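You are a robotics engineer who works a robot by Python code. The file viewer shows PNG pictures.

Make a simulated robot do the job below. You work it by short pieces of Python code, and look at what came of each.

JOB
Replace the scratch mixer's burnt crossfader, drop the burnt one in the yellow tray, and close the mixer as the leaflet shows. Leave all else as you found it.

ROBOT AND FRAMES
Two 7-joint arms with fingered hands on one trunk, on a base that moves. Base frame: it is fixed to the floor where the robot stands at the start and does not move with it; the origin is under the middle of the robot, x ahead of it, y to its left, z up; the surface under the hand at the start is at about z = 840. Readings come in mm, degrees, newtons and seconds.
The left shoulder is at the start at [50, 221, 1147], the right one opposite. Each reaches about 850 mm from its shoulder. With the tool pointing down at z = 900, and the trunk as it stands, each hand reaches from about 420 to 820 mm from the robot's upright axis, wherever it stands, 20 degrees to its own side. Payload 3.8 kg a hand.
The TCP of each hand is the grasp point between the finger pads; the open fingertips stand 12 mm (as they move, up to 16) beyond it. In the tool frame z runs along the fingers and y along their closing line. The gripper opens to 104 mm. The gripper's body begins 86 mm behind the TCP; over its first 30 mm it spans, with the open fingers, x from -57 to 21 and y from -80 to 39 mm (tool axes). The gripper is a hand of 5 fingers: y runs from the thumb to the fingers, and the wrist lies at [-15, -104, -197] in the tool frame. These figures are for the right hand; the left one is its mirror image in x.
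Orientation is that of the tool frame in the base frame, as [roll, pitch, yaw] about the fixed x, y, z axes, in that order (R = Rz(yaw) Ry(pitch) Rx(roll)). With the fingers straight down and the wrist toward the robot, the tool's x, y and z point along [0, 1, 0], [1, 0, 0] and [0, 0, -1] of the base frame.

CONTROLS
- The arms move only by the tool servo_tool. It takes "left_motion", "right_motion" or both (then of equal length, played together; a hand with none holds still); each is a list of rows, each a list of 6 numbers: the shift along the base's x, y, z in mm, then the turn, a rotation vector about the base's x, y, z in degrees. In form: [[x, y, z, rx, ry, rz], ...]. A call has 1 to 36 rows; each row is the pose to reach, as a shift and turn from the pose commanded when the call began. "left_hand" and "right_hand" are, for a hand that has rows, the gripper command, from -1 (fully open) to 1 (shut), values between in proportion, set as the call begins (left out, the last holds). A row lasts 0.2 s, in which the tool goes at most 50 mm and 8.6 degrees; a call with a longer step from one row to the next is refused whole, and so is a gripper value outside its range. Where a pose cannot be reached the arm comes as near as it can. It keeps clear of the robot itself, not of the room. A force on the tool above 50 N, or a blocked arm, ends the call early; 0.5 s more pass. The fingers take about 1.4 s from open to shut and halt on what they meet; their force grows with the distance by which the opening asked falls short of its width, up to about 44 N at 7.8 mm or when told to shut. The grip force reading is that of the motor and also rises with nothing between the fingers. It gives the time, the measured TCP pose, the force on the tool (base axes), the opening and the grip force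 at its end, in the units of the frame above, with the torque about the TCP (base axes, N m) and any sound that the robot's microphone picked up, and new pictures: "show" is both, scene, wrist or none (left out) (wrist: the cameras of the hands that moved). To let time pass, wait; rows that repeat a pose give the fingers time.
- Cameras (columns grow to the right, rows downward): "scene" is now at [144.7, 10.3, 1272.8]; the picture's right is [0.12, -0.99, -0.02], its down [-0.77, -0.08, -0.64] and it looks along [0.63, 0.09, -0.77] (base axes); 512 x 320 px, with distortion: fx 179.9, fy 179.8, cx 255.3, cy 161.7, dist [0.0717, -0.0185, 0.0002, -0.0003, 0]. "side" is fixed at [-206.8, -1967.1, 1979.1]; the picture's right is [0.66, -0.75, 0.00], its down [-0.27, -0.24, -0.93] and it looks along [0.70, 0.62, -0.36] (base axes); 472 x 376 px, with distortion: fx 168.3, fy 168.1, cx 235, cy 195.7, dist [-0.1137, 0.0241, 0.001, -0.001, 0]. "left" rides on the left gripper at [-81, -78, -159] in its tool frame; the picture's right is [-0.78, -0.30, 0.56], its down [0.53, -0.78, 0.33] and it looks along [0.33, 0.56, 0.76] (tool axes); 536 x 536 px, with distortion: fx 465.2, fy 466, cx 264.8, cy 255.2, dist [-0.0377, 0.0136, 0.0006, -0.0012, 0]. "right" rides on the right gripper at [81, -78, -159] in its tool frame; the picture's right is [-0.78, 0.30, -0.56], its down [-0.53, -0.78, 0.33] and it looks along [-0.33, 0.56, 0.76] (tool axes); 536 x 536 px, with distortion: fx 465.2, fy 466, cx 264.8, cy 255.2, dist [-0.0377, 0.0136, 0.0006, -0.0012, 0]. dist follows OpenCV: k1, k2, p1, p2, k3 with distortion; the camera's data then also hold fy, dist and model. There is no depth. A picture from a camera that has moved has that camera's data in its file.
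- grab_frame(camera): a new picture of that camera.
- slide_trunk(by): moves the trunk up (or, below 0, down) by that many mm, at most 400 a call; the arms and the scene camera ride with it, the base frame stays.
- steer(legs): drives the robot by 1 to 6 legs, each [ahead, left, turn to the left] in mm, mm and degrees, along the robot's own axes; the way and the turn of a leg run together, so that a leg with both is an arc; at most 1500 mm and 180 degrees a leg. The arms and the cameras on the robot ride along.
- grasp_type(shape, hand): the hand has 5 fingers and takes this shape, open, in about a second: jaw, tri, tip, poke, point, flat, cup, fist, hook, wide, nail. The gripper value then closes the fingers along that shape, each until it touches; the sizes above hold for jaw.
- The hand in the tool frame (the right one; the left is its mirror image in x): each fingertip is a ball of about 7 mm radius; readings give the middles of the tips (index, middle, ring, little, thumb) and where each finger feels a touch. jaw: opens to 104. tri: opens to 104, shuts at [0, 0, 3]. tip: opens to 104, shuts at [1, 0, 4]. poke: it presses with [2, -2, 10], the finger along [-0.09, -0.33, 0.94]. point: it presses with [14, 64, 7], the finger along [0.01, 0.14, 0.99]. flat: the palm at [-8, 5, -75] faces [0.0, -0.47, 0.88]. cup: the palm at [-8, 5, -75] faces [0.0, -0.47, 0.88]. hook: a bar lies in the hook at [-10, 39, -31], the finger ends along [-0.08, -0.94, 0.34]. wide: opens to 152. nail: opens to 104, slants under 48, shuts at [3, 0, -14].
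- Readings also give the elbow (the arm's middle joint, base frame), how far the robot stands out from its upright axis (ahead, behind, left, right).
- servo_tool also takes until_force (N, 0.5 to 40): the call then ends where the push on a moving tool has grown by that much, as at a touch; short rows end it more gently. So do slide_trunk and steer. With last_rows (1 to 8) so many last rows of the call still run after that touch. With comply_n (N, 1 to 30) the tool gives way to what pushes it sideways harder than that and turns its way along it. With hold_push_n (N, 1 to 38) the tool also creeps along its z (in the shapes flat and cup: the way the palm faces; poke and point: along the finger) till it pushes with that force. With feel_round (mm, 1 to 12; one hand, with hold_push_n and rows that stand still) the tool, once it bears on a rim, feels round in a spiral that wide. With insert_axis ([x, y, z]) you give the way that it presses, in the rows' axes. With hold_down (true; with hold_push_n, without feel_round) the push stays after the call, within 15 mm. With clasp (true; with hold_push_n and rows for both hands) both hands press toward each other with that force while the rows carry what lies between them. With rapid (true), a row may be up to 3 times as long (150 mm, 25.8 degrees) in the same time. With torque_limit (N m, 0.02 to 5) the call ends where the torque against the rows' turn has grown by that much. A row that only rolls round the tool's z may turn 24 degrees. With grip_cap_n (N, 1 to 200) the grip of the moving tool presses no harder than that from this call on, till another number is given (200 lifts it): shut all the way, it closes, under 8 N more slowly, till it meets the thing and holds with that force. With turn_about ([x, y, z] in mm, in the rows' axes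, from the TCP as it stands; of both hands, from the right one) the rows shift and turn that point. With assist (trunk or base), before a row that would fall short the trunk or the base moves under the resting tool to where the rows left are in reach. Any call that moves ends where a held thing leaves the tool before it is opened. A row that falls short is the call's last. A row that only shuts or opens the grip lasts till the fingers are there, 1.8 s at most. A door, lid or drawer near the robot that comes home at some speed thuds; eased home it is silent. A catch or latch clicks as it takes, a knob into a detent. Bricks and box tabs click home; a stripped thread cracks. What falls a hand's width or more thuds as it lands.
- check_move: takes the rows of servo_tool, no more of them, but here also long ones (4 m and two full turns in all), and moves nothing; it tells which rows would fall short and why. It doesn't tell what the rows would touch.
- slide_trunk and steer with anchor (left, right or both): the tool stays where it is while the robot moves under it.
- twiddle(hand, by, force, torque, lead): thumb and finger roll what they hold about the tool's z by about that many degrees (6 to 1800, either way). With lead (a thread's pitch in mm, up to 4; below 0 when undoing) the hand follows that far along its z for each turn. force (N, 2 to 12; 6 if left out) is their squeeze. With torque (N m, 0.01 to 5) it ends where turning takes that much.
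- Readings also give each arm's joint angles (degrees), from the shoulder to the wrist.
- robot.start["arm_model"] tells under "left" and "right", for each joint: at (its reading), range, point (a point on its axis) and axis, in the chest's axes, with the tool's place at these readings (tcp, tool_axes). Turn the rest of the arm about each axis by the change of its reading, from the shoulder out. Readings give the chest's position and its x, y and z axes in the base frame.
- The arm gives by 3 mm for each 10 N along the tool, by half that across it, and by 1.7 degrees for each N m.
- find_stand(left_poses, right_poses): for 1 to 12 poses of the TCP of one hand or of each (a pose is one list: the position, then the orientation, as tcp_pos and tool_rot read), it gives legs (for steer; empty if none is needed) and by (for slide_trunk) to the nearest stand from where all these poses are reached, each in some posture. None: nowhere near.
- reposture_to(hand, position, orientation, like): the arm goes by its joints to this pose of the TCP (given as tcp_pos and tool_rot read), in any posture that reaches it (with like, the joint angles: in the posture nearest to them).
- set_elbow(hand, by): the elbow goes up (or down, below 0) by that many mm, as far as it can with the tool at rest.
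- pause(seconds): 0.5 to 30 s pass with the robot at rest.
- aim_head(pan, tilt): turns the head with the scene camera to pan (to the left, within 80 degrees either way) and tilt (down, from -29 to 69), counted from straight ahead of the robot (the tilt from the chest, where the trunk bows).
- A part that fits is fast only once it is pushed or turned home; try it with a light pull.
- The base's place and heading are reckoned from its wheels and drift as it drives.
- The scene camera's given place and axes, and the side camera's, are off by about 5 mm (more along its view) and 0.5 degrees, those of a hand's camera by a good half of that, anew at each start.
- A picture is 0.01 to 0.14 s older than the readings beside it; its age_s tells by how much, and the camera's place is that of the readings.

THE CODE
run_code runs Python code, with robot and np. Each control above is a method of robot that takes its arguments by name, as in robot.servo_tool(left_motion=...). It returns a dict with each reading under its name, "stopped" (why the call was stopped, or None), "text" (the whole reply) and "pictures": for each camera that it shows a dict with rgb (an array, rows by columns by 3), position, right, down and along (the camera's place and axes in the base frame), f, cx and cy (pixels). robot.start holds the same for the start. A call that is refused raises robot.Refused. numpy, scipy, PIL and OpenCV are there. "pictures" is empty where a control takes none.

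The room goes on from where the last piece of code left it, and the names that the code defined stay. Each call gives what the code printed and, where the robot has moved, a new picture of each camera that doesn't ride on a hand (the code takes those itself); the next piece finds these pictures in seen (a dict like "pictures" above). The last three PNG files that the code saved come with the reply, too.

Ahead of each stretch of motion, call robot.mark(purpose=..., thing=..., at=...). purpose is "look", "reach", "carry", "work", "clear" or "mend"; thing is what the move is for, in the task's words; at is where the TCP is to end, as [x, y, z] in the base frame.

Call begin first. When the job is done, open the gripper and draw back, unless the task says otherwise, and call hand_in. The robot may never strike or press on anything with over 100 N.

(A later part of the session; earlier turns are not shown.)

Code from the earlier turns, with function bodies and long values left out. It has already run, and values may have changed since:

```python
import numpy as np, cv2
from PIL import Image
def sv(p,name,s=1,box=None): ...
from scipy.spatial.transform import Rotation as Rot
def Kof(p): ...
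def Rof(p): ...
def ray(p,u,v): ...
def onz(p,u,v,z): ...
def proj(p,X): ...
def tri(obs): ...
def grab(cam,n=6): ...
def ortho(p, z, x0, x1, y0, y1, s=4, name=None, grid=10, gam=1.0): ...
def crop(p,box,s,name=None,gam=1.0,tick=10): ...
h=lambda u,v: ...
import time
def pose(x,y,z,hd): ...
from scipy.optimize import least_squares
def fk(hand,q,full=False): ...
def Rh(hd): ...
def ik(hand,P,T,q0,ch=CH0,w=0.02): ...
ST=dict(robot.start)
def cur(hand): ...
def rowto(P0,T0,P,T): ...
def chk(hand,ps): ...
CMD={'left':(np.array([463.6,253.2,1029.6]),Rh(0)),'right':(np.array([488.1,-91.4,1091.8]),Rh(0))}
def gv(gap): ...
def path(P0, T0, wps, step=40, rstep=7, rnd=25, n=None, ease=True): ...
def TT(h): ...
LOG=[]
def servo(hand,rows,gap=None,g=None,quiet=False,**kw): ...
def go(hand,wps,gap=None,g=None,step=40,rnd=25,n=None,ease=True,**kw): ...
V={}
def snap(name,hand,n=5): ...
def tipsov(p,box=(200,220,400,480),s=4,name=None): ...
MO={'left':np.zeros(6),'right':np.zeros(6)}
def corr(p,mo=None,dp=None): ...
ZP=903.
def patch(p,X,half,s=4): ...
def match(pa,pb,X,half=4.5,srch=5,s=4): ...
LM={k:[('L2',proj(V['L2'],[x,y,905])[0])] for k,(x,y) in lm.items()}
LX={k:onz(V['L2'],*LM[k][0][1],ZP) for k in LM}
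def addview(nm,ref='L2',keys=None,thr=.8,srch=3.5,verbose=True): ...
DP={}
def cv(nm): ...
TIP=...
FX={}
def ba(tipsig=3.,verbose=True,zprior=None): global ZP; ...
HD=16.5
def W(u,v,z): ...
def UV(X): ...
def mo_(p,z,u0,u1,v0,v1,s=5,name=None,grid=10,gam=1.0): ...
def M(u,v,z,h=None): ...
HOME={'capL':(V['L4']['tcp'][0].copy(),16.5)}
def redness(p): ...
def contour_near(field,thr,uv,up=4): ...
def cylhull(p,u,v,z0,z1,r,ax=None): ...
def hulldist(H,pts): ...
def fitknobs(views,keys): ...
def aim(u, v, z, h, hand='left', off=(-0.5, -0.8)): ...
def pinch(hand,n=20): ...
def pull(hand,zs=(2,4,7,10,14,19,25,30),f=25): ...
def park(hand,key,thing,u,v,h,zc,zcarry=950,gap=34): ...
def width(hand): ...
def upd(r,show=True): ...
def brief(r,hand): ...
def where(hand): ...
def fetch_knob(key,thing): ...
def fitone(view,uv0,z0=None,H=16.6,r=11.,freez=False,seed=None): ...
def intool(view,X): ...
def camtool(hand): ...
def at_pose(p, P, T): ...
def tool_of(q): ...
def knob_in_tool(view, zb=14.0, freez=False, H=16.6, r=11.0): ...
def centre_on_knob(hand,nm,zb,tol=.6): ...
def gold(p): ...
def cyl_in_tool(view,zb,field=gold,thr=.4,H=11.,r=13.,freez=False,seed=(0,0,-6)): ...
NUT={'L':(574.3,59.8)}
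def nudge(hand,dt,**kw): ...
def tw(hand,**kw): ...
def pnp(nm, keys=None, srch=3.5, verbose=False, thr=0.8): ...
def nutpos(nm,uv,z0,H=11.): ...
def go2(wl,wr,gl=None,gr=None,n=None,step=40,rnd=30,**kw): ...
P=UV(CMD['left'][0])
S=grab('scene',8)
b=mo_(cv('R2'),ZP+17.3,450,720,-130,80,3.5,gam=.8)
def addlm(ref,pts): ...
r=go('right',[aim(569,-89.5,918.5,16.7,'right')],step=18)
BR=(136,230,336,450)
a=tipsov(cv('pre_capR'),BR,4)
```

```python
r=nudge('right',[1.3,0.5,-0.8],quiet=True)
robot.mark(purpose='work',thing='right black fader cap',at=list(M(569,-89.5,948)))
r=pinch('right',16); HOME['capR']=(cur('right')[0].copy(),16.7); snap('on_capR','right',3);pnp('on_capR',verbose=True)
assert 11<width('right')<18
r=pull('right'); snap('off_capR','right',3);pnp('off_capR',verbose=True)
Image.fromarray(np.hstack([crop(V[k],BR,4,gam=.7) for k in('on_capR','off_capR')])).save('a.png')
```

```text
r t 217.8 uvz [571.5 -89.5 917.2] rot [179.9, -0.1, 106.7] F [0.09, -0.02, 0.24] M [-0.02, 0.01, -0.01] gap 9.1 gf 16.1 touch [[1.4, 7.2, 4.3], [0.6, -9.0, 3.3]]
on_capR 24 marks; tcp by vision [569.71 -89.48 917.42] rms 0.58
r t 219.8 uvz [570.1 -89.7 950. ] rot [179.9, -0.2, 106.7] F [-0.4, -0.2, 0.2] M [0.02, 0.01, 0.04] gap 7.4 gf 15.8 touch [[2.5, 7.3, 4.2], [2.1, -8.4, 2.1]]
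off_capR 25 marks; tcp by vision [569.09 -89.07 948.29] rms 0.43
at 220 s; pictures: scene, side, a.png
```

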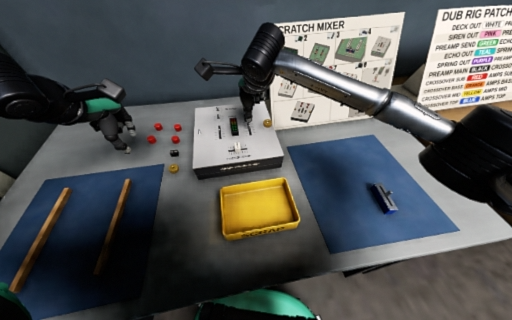

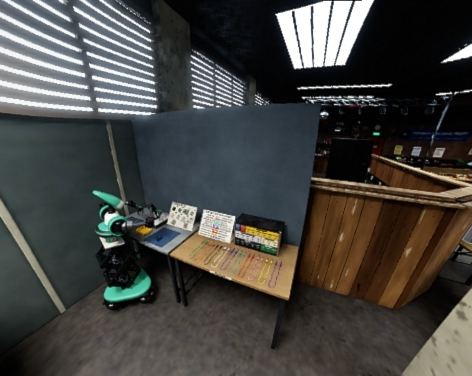

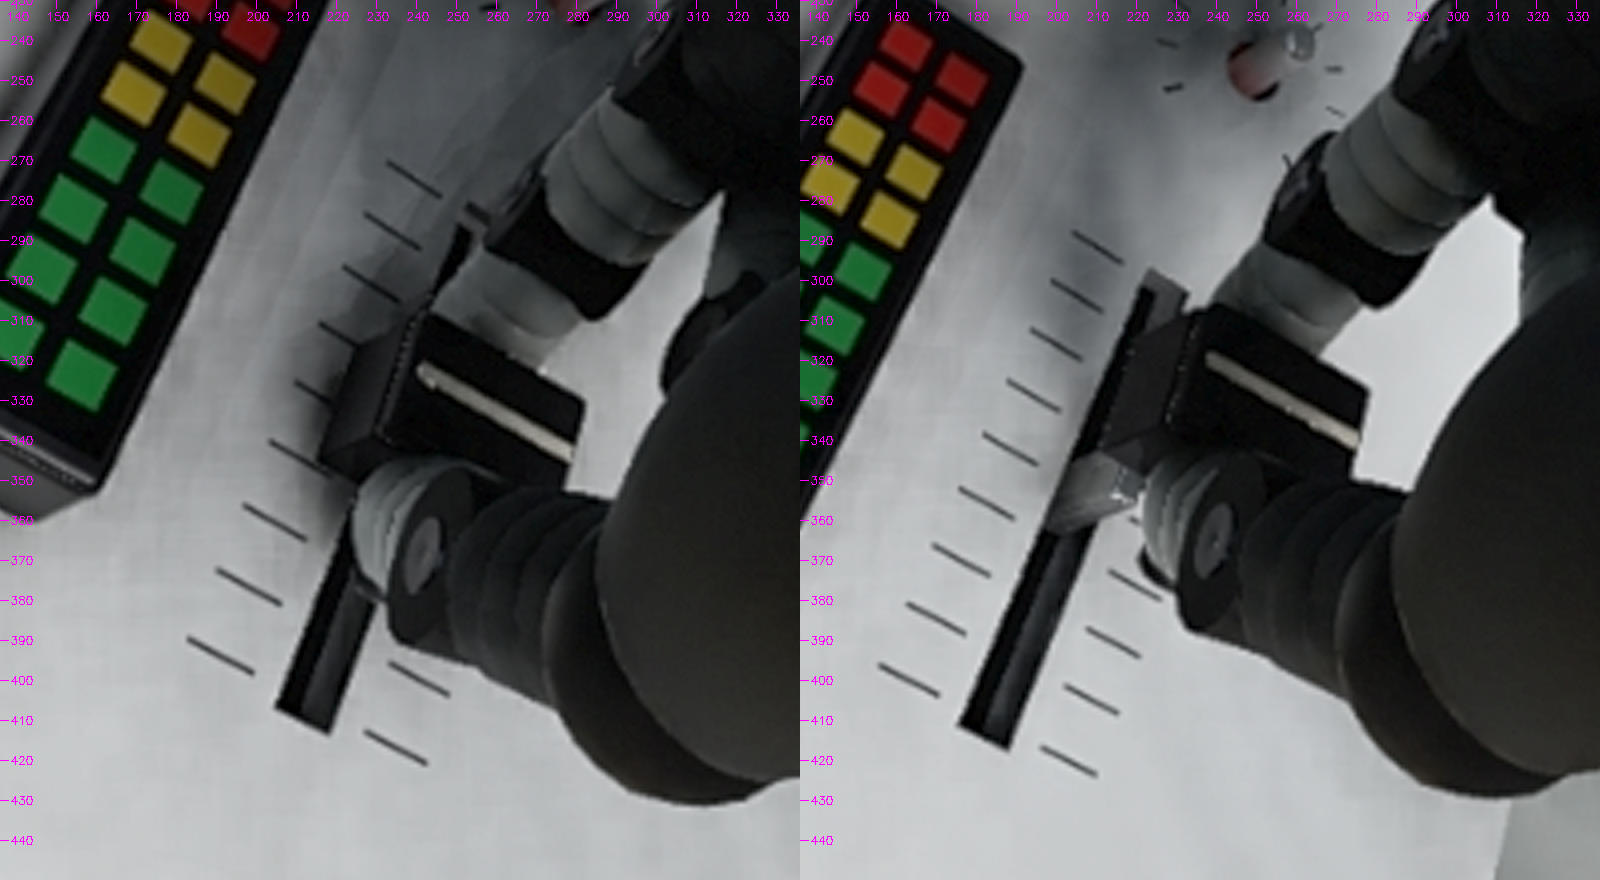

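```python
p=park('right','capR','right black fader cap',500,-240,16.7,856,gap=38)
robot.mark(purpose='reach',thing='white crossfader cap',at=list(M(485.7,-44.7,918.5)))
P=UV(CMD['right'][0])
r=go('right',[M(P[0],P[1],952),aim(485.7,-44.5,952,16.7,'right'),aim(485.7,-44.5,919,16.7,'right')],rnd=45,step=32); assert not r['stopped']
snap('pre_capW','right',3);pnp('pre_capW',verbose=True)
Image.fromarray(np.hstack([crop(V['park_capR'],BR,4,gam=.7),tipsov(cv('pre_capW'),BR,4)])).save('a.png')
sv(V['park_capR'],'b.png',2)
```

```text
r t 223.4 uvz [ 501.5 -240.2  857.3] rot [179.9, -0.1, 106.7] F [-0.5, 0.2, 2.1] M [-0.01, 0.0, 0.0] gap 7.7 gf 15.3 touch [[1.5, 5.5, 4.3], [2.9, -8.4, 2.6]]
   > stopped in row 5 (right hand): the force on the tool changed by as much as was asked; the commanded pose now lies on the row's line, as far along as the tool got
r t 228.4 uvz [486.1 -44.9 917.4] rot [-180.0, 0.1, 106.8] F [1.1, 0.2, 0.4] M [0.02, -0.03, -0.05] gap 35.4 gf 0.1 touch []
pre_capW 26 marks; tcp by vision [484.56 -45.84 917.45] rms 0.56
at 228 s; pictures: scene, side, a.png, b.png
```

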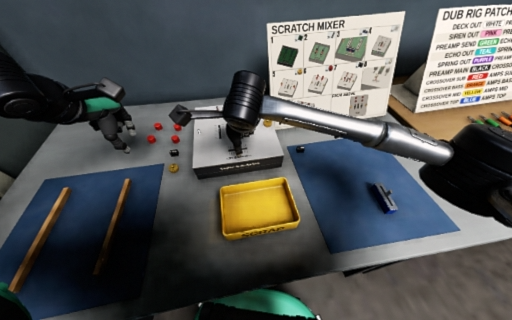

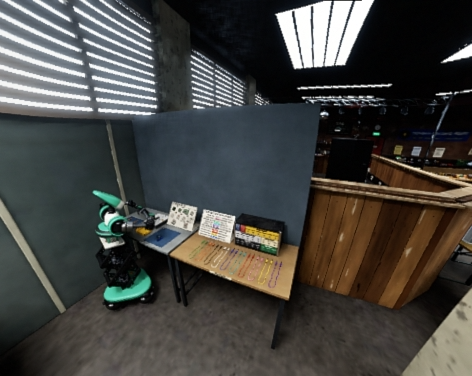

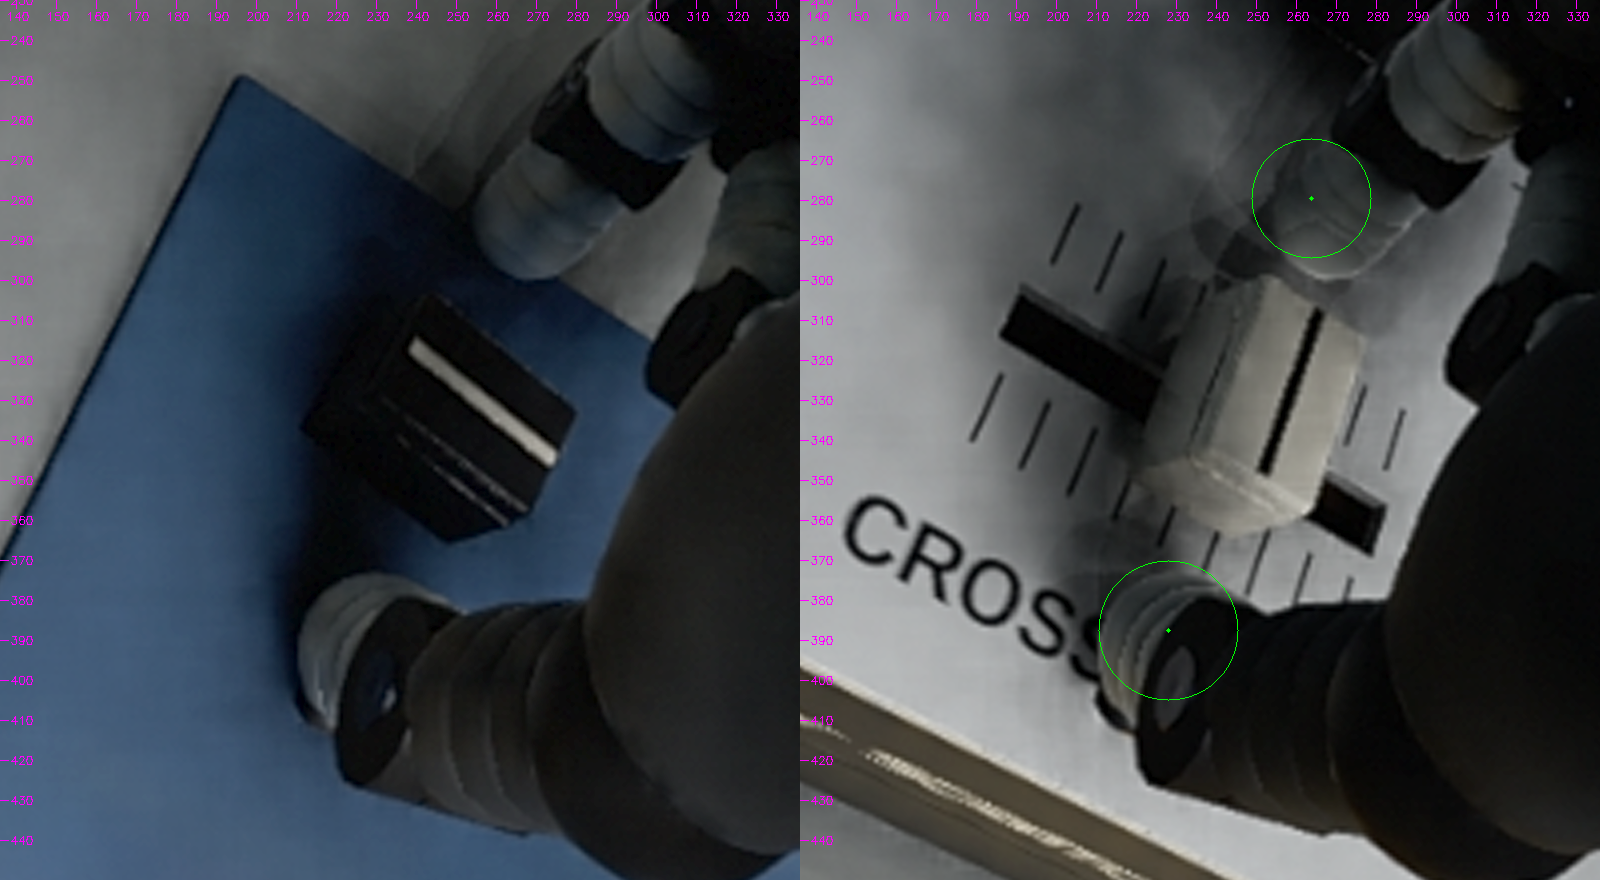

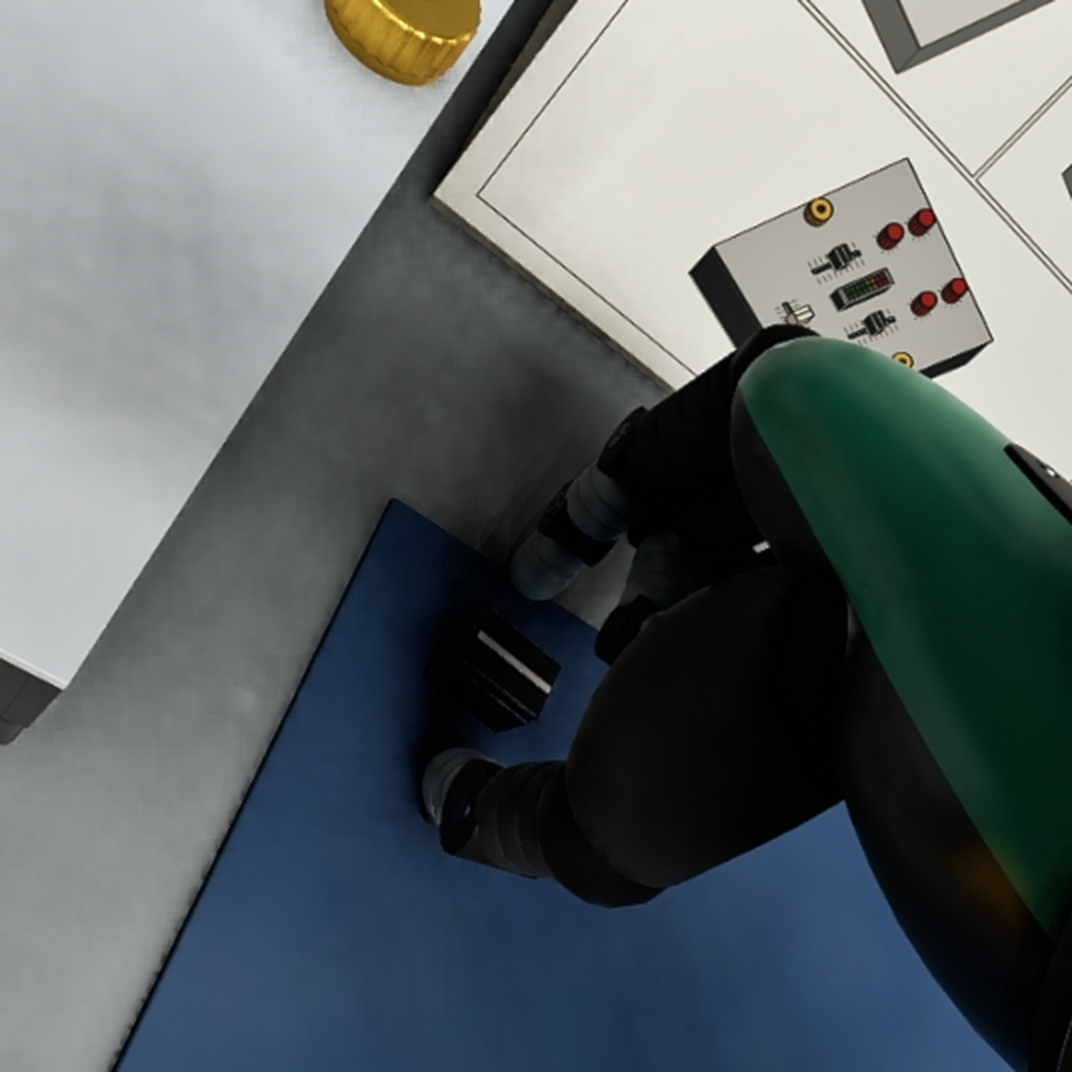

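```python
r=nudge('right',[0.2,1.5,-0.7],quiet=True)
robot.mark(purpose='work',thing='white crossfader cap',at=list(M(485.7,-44.7,948)))
r=pinch('right',14); HOME['capW']=(cur('right')[0].copy(),16.7); snap('on_capW','right',3);pnp('on_capW',verbose=True)
assert 18<width('right')<26
r=pull('right'); snap('off_capW','right',3);pnp('off_capW',verbose=True)
Image.fromarray(np.hstack([crop(V[k],BR,4,gam=.8) for k in('on_capW','off_capW')])).save('a.png')
```

```text
r t 230.3 uvz [487.2 -47.3 920.6] rot [-179.9, -0.1, 106.8] F [0.08, 0.02, 0.35] M [0.02, -0.02, 0.02] gap 16.4 gf 14.3 touch [[0.9, 8.3, 4.5], [-0.1, -12.6, 3.1]]
on_capW 26 marks; tcp by vision [485.82 -45.95 918.34] rms 0.58
r t 232.3 uvz [486.8 -45.5 949.1] rot [-179.9, 0.0, 106.8] F [0.0, -0.6, -0.5] M [-0.02, -0.02, 0.01] gap 16.2 gf 14.4 touch [[0.4, 9.0, 4.6], [0.0, -13.5, 3.4]]
off_capW 24 marks; tcp by vision [486.09 -45.43 948.36] rms 0.52
at 232 s; pictures: scene, side, a.png
```

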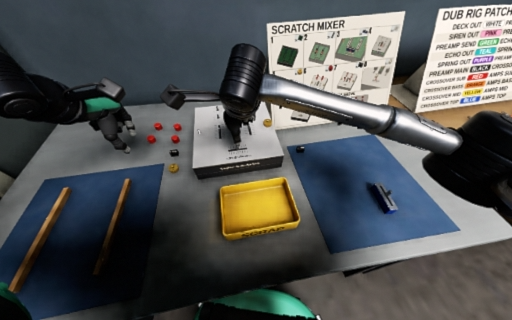

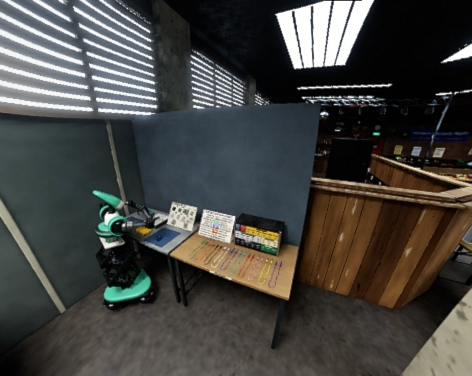

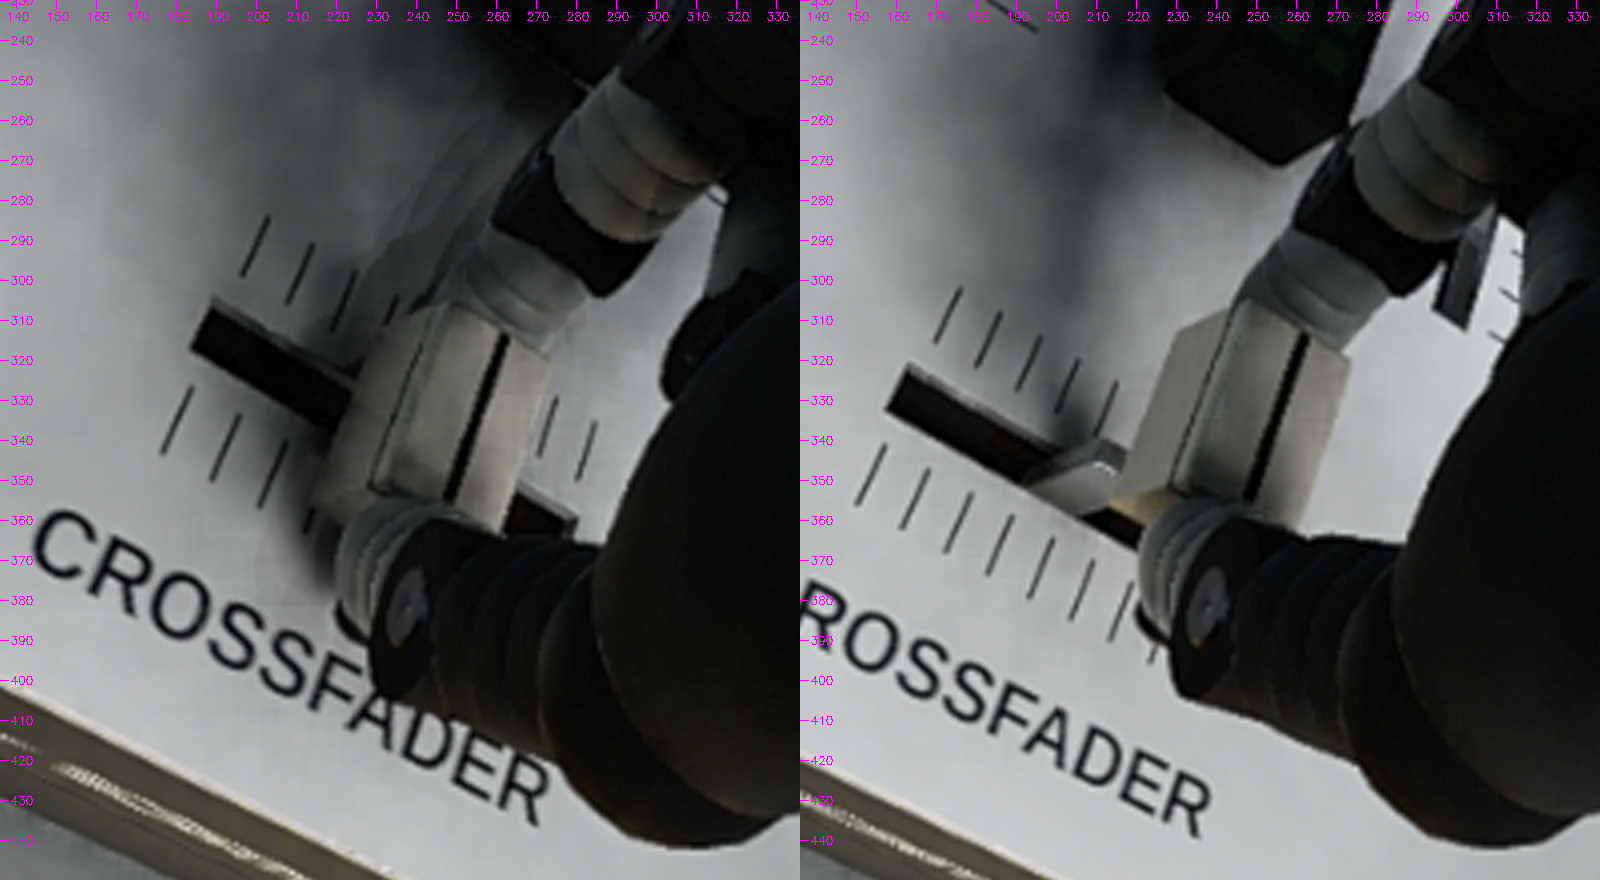

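```python
p=park('right','capW','white crossfader cap',432,-240,16.7,857.3,gap=42)
BL=tri([(cv('R0'),*h(165,400)),(cv('park_capR'),*h(433,197))]);print('leaflet bottom-left',UV(BL[0]).round(),BL[1])
c1=tri([(cv('R0'),*h(262,235)),(cv('off_FR'),*h(848,323))]);print('row line',UV(c1[0]).round(),c1[1])
c2=tri([(cv('R0'),*h(350,40)),(cv('off_FR'),*h(498,102))]);print('upper row line',UV(c2[0]).round(),c2[1])
print(nutpos('R0',(574,-149.5),ZP))
a=mo_(cv('R0'),ZP+11,545,605,-180,-120,10)
Image.fromarray(np.hstack([a,crop(V['park_capW'],(136,230,336,430),3)])).save('a.png')
print(ST['right_joint angles'])
```

```text
r t 236.5 uvz [ 432.2 -241.1  857.1] rot [-180.0, 0.0, 106.8] F [-0.2, 0.1, 1.6] M [0.03, 0.02, 0.01] gap 16.2 gf 13.6 touch [[0.5, 8.3, 3.8], [0.8, -12.3, 3.2]]
   > stopped in row 7 (right hand): the force on the tool changed by as much as was asked; the commanded pose now lies on the row's line, as far along as the tool got
leaflet bottom-left [ 614. -178.  840.] [0.5, 0.5]
row line [ 657. -186.  928.] [0.71, 0.71]
upper row line [ 702. -187. 1003.] [0.41, 0.41]
(array([ 577.19, -148.31,  900.31]), array([906.11]))
[69.3, 54.1, -75.0, 122.4, -138.2, 68.0, -125.4]
at 238 s; pictures: scene, side, a.png
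```

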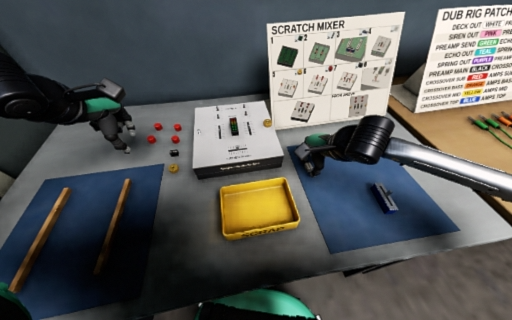

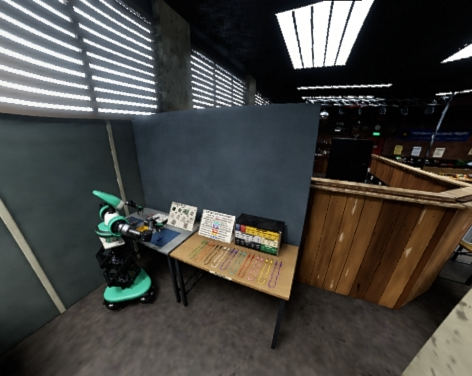

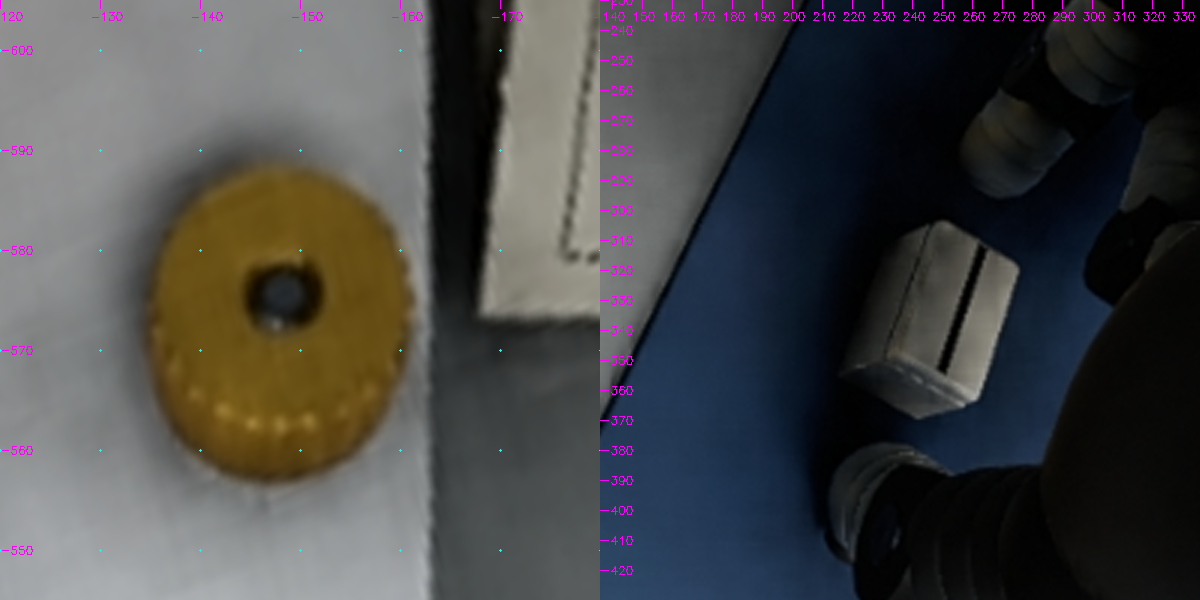

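```python
def cyl_in_tool(view,zb,field=gold,thr=.4,H=11.,r=13.,freez=False):
    sg=1 if V[view]['hand']=='left' else -1
    p=at_pose(V[view],np.zeros(3),Rh(HD));c=contour_near(field(p),thr,proj(p,W(5,-7*sg,-zb+H))[0])
    if freez: f=lambda x:hulldist(cylhull(p,x[0],x[1],x[2],x[2]+H,r),c);x0=[.1,.1,-zb]
    else: f=lambda x:hulldist(cylhull(p,x[0],x[1],-zb,-zb+H,r),c);x0=[.1,.1]
    g=lambda x:f(x-100);s=least_squares(g,np.array(x0)+100,loss='soft_l1',f_scale=.5,diff_step=1e-5);s=least_squares(g,s.x,loss='cauchy',f_scale=.3,diff_step=1e-5)
    x=s.x-100;return np.array([x[1],x[0],-x[2] if freez else zb]).round(2)
for k in('pre_capR','on_capR','off_capR','pre_capW','on_capW','off_capW'): addview(k,verbose=False)
ba(verbose=False);print(ZP,MO,camtool('right'))
NUT['R']=(574.8,-148.8)
robot.mark(purpose='reach',thing='right thumb nut',at=list(M(*NUT['R'],916)))
P=UV(CMD['right'][0])
r=go('right',[M(P[0],P[1],945),aim(*NUT['R'],945,0,'right'),aim(*NUT['R'],921.5,0,'right')],rnd=45,step=32); assert not r['stopped'],r['text']
snap('pre_nutR','right',3);o=pnp('pre_nutR',verbose=True);zb=o[0][2]-ZP
print(cyl_in_tool('pre_nutR',zb),cyl_in_tool('pre_nutR',zb,freez=True),nutpos('pre_nutR',NUT['R'],ZP))
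crop(V['pre_nutR'],BR,4,'a.png')
```

```text
903.0971787545943 {'left': array([-1.31501954, -1.62593533,  2.51962477,  0.17976099,  0.15762592,
       -0.15238929]), 'right': array([-0.40158587,  2.80874919, -5.38909848,  0.14457376, -0.12037784,
       -0.01119078])} (array([  80.6 ,  -78.64, -159.58]), array([0.92, 0.99, 1.43]))
r t 240.8 uvz [ 573.9 -148.7  921.7] rot [-179.7, 0.2, 89.9] F [0.8, 0.9, 0.2] M [0.04, 0.01, 0.01] gap 43.0 gf 0.0 touch []
pre_nutR 14 marks; tcp by vision [ 573.29 -149.61  921.07] rms 0.68
[ 0.66  1.19 17.98] [ 1.32  0.56 16.73] (array([ 574.13, -148.59,  904.29]), array([903.68]))
at 241 s; pictures: scene, side, a.png
```

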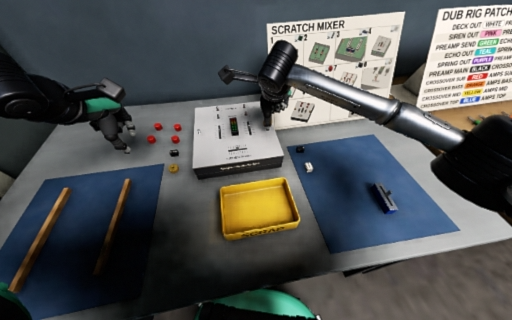

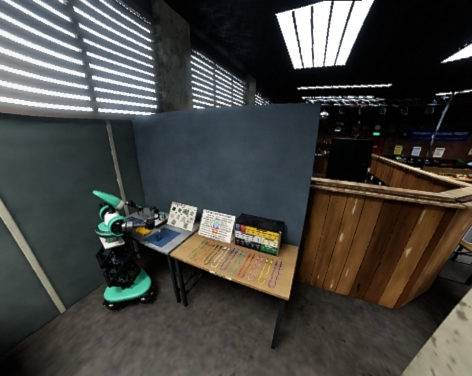

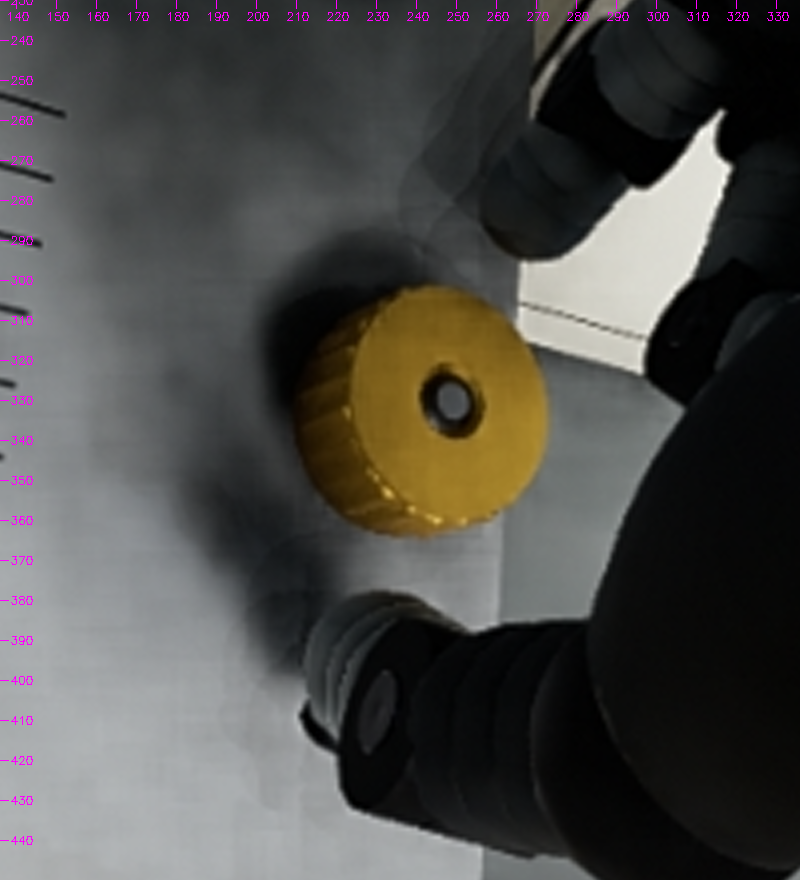

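```python
r=nudge('right',[0.8,0.9,5.4])
snap('m0','right',3);o=pnp('m0',verbose=True);print(cyl_in_tool('m0',o[0][2]-ZP))
robot.mark(purpose='work',thing='right thumb nut',at=list(M(*NUT['R'],922)))
r=tw('right',by=-1800,force=7,lead=-0.6)
snap('m1','right',3);print(cyl_in_tool('m1',11,freez=True),ST['right_joint angles'])
Image.fromarray(np.hstack([crop(V[k],BR,4) for k in('m0','m1')])).save('a.png')
```

```text
r t 241.3 uvz [ 575.1 -149.6  916. ] rot [-179.8, 0.1, 90.0] F [0.1, -0.4, -0.8] M [0.0, 0.02, 0.03] gap 43.0 gf 0.0 touch []
m0 14 marks; tcp by vision [ 574.6  -149.52  916.02] rms 0.77
[ 0.11 -0.03 12.92]
r t 306.1 uvz [ 576.2 -147.8  916.8] rot [179.7, 0.7, 110.5] F [0.32, 0.06, 0.09] M [0.0, 0.0, -0.03] gap 28.1 gf 0.0 touch []
   > fingers rolled: -380.0
   > strokes: 6
[ 1.53 -2.34  9.8 ] [94.1, 23.4, -89.6, 87.6, -122.2, 63.3, -129.4]
at 306 s; pictures: scene, side, a.png
```

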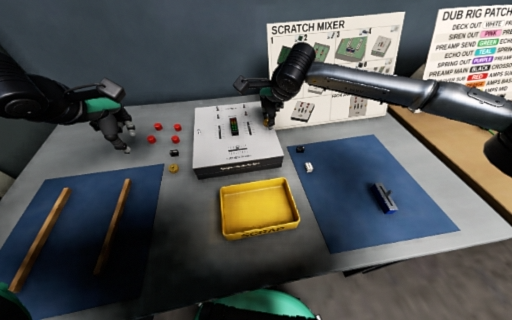

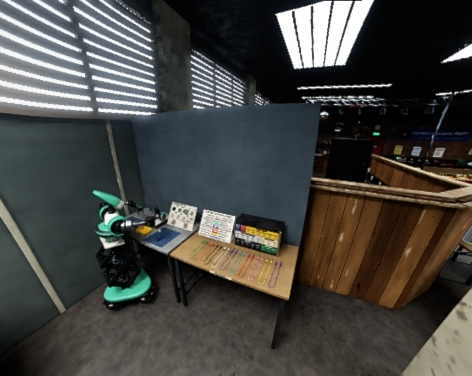

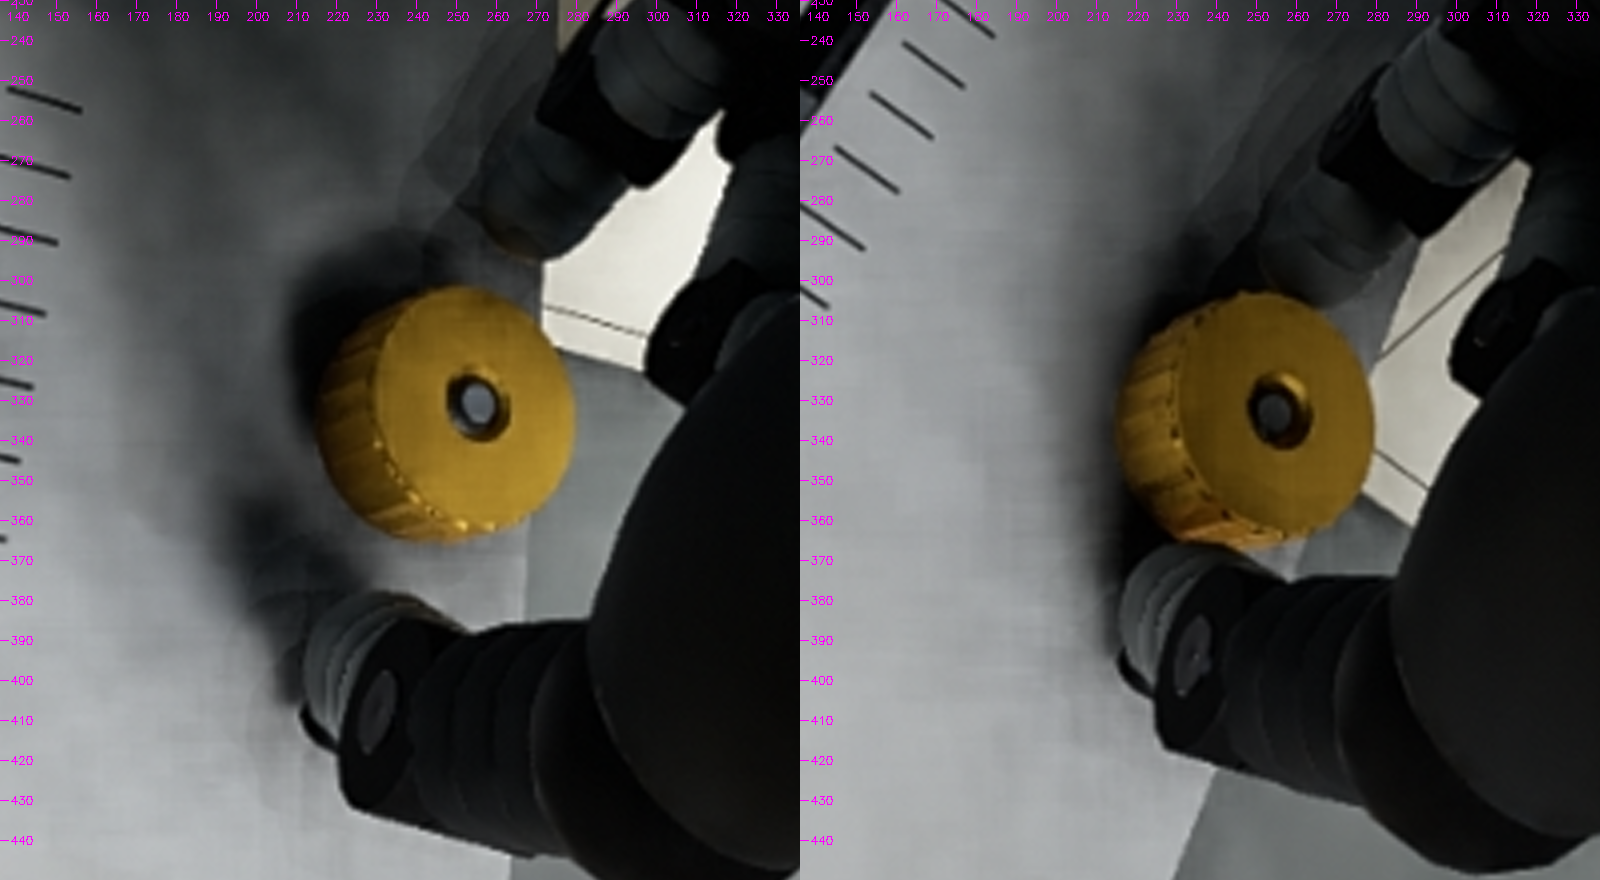

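```python
for l in LOG[-3:]:
    print([x for x in l[-1].split('\n') if 'allow' in x or 'right_joint' in x])
print([ [x for x in l[-1].split('\n') if 'allow' in x or 'left_joint' in x] for l in LOG if l[0]=='left'][-9:-3])
o=pnp('m1',verbose=True);print(nutpos('m1',(574.3,-148.9),ZP+1),nutpos('m0',(574.3,-148.9),ZP+1))
P0,T0=CMD['right']
for a in(-30,-60,-90,-120,-150,20,30,40,50,60):
    r=robot.check_move(right_motion=[[0,0,0,0,0,a]]);print(a,r['text'].split('\n')[0][:150])
```

```text
['right_joint angles: [83.7, 17.3, -75.9, 86.4, -138.2, 83.4, -114.2]', "right joints allow a turn about the tool's z of: [80.0, -40.0]"]
['right_joint angles: [83.4, 17.3, -76.3, 86.1, -138.6, 82.6, -114.1]', "right joints allow a turn about the tool's z of: [80.0, -40.0]"]
['right_joint angles: [94.1, 23.4, -89.6, 87.6, -122.2, 63.3, -129.4]']
[['left_joint angles: [42.6, 46.1, -28.8, 115.7, 37.6, -87.4, 38.1]', "left joints allow a turn about the tool's z of: [200.0, -130.0]"], ['left_joint angles: [41.9, 46.2, -29.0, 115.8, 37.3, -86.8, 38.2]', "left joints allow a turn about the tool's z of: [200.0, -130.0]"], ['left_joint angles: [102.0, 64.3, -100.3, 115.5, 57.0, -61.7, 61.3]'], ['left_joint angles: [101.7, 64.4, -100.5, 115.7, 56.4, -61.5, 61.6]', "left joints allow a turn about the tool's z of: [200.0, -130.0]"], ['left_joint angles: [108.9, 29.0, -108.7, 80.3, 87.3, -112.7, 157.9]'], ['left_joint angles: [114.0, 27.9, -113.8, 80.4, 92.1, -110.8, 157.4]', "left joints allow a turn about the tool's z of: [310.0, -20.0]"]]
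m1 18 marks; tcp by vision [ 575.78 -149.02  916.53] rms 0.62
(array([ 573.23, -147.6 ,  906.95]), array([904.7])) (array([ 574.13, -148.52,  904.46]), array([903.91]))
-30 every row is in reach
-60 every row is in reach
-90 every row is in reach
-120 right hand would fall short: row 1 (row 1: joint 2 at its end (1 is at the shoulder); short by 1.0 mm and 17.0 degrees; no clear posture reaches the l
-150 right hand would fall short: row 1 (row 1: joint 2 at its end (1 is at the shoulder); short by 1.0 mm and 47.0 degrees; no clear posture reaches the l
20 every row is in reach
30 every row is in reach
40 right hand would fall short: row 1 (row 1: joint 7 at its end (1 is at the shoulder); short by 0.0 mm and 10.0 degrees; another posture of the arm rea
50 right hand would fall short: row 1 (row 1: joint 7 at its end (1 is at the shoulder); short by 0.0 mm and 21.0 degrees; another posture of the arm rea
60 right hand would fall short: row 1 (row 1: joint 7 at its end (1 is at the shoulder); short by 0.0 mm and 31.0 degrees; another posture of the arm rea
at 306 s; pictures: scene, side
```

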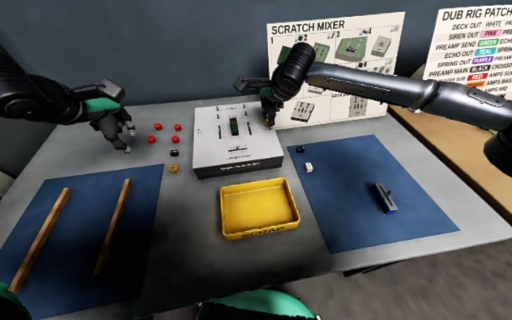

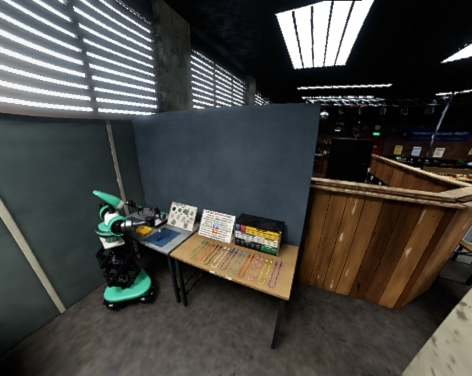

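```python
tot=380
for i in range(4):
    r=tw('right',by=-1800,force=7,lead=-0.6)
    snap('m2','right',3);o=pnp('m2',verbose=True);print(cyl_in_tool('m2',11,freez=True),ST['right_joint angles'])
    if r['stopped'] or 'stopped' in r['text']: break
    k=cyl_in_tool('m2',10.5)
    if np.hypot(k[0],k[1])>3: break
crop(V['m2'],BR,4,'a.png')
```

```text
r t 368.7 uvz [ 576.7 -148.5  917.7] rot [179.2, 1.4, 111.2] F [-0.15, 0.19, -0.4] M [-0.02, 0.02, 0.01] gap 24.6 gf 0.1 touch []
   > fingers rolled: -360.0
   > strokes: 6
m2 18 marks; tcp by vision [ 575.93 -148.33  917.23] rms 0.71
[ 0.95 -2.5   9.74] [99.0, 23.2, -95.7, 87.9, -119.4, 59.8, -127.3]
r t 432.1 uvz [ 574.9 -148.5  919.2] rot [179.0, 1.8, 110.9] F [-0.2, 0.02, -0.17] M [0.02, -0.02, 0.0] gap 26.5 gf 0.1 touch []
   > fingers rolled: -360.0
   > strokes: 6
m2 18 marks; tcp by vision [ 575.05 -148.02  919.38] rms 0.64
[ 0.94 -2.02 10.54] [101.7, 23.0, -98.8, 88.5, -118.3, 58.5, -125.5]
r t 495.7 uvz [ 574.3 -149.1  922.1] rot [179.1, 2.6, 121.4] F [-0.42, -0.12, -0.35] M [-0.04, -0.01, 0.03] gap 32.4 gf 0.0 touch []
   > fingers rolled: -370.0
   > strokes: 6
m2 20 marks; tcp by vision [ 574.84 -148.54  921.47] rms 0.64
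[ 1.85 -2.03 11.03] [102.0, 24.5, -98.9, 87.7, -112.2, 53.1, -139.4]
at 496 s; pictures: scene, side, a.png
```

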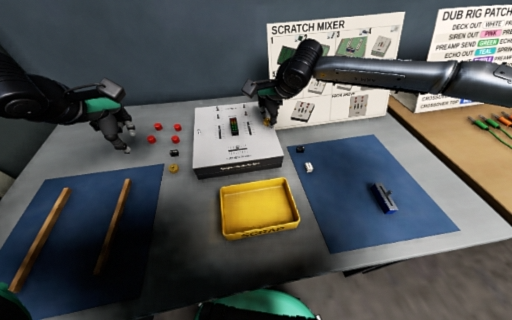

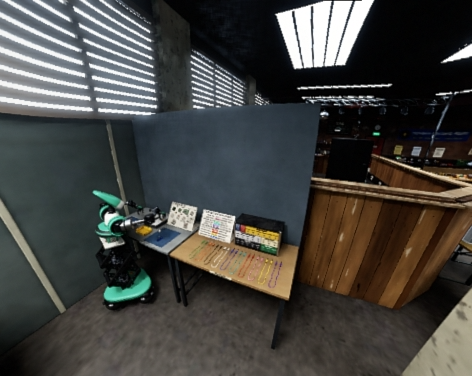

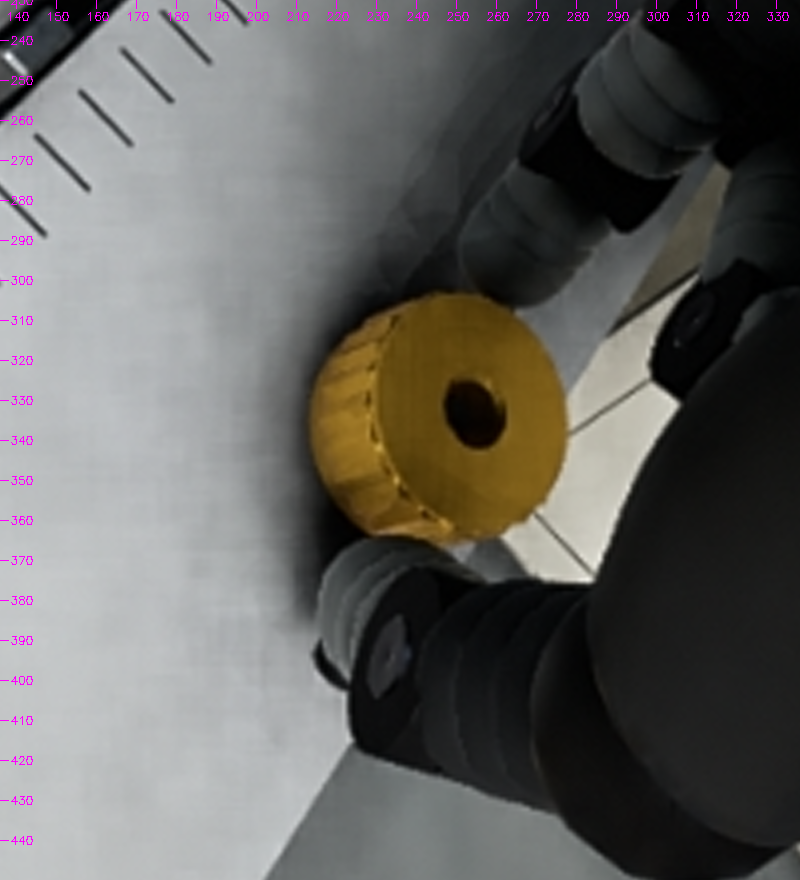

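```python
print(ZP,nutpos('m2',(574.2,-148.7),ZP+5))
def vgo(hand,view,u,v,z,h,**kw):
    # go to a pose given in the map, using this view's own fix to cancel the arm's offset
    Pv,Tv=tool_of(cv(view));P0,T0=CMD[hand];d=W(u,v,z)-Pv
    return go(hand,[(*(P0+d),h)],**kw)
x,t=nutpos('m2',(574.2,-148.7),ZP+5)
r=vgo('right','m2',574.2,-148.7,float(t[0])+10.5,20,step=10)
snap('m3','right',3);o=pnp('m3',verbose=True);print(cyl_in_tool('m3',o[0][2]-t[0]),nutpos('m3',(574.2,-148.7),ZP+5))
crop(V['m3'],BR,4,'a.png')
```

```text
903.0971787545943 (array([ 572.01, -147.15,  911.26]), array([907.99]))
r t 496.7 uvz [ 575.  -149.6  917.4] rot [-179.9, -0.1, 109.9] F [0.7, 0.3, 0.2] M [-0.01, -0.02, 0.01] gap 32.4 gf 0.1 touch []
m3 18 marks; tcp by vision [ 574.44 -149.15  918.5 ] rms 0.64
[ 0.84 -0.53 10.51] (array([ 572.61, -147.09,  910.76]), array([907.67]))
at 497 s; pictures: scene, side, a.png
```

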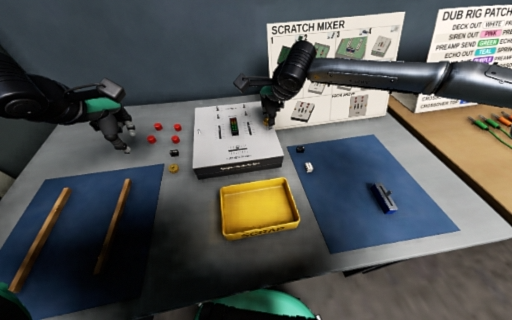

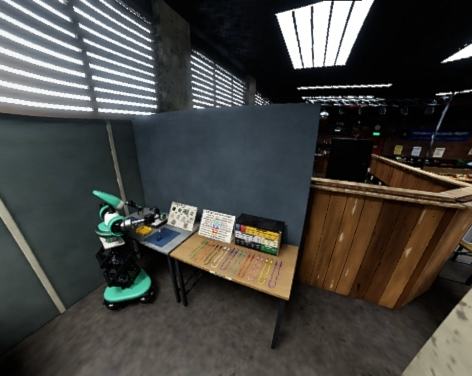

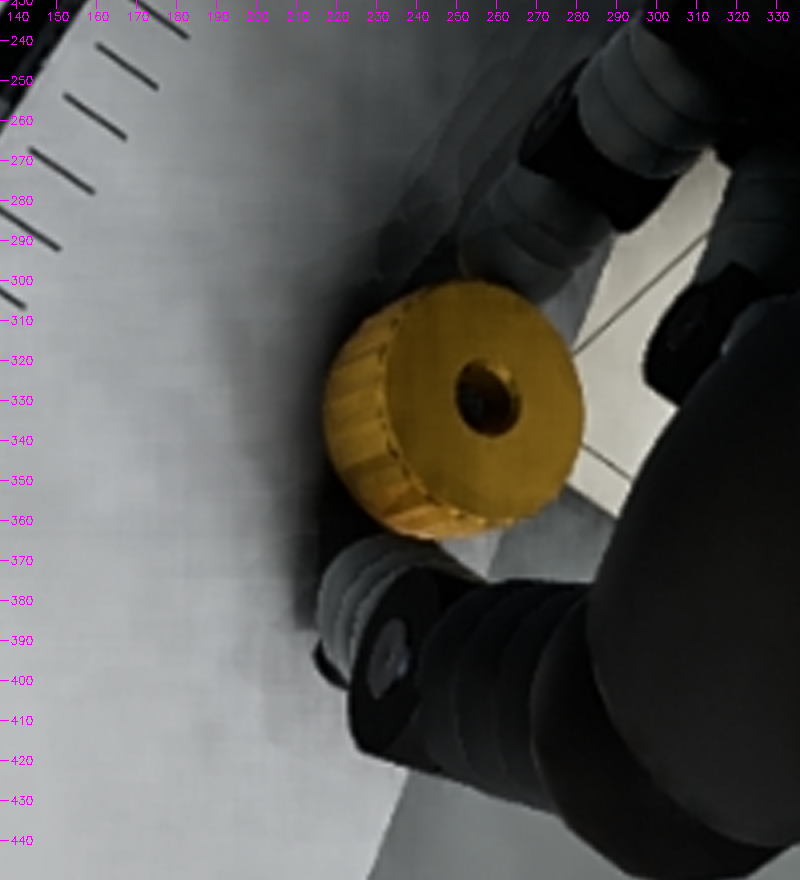

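```python
r=tw('right',by=-720,force=7,lead=-0.6)
snap('m4','right',3);o=pnp('m4',verbose=True);print(cyl_in_tool('m4',11),nutpos('m4',(574.2,-148.7),ZP+7))
crop(V['m4'],BR,4,'a.png')
```

```text
r t 517.3 uvz [ 575.7 -148.1  923.8] rot [179.9, -0.3, 120.0] F [0.6, 0.0, -0.5] M [-0.02, -0.03, 0.03] gap 23.1 gf 6.3 touch [[0.5, 13.1, 2.9], [-0.3, -12.3, 2.7]]
   > fingers rolled: -130.0
   > strokes: 2
   > stopped: it has come off its thread and is still held
m4 21 marks; tcp by vision [ 575.1  -148.2   923.26] rms 0.69
[-0.3   0.46 11.  ] (array([ 572.89, -146.91,  916.08]), array([912.97]))
at 517 s; pictures: scene, side, a.png
```

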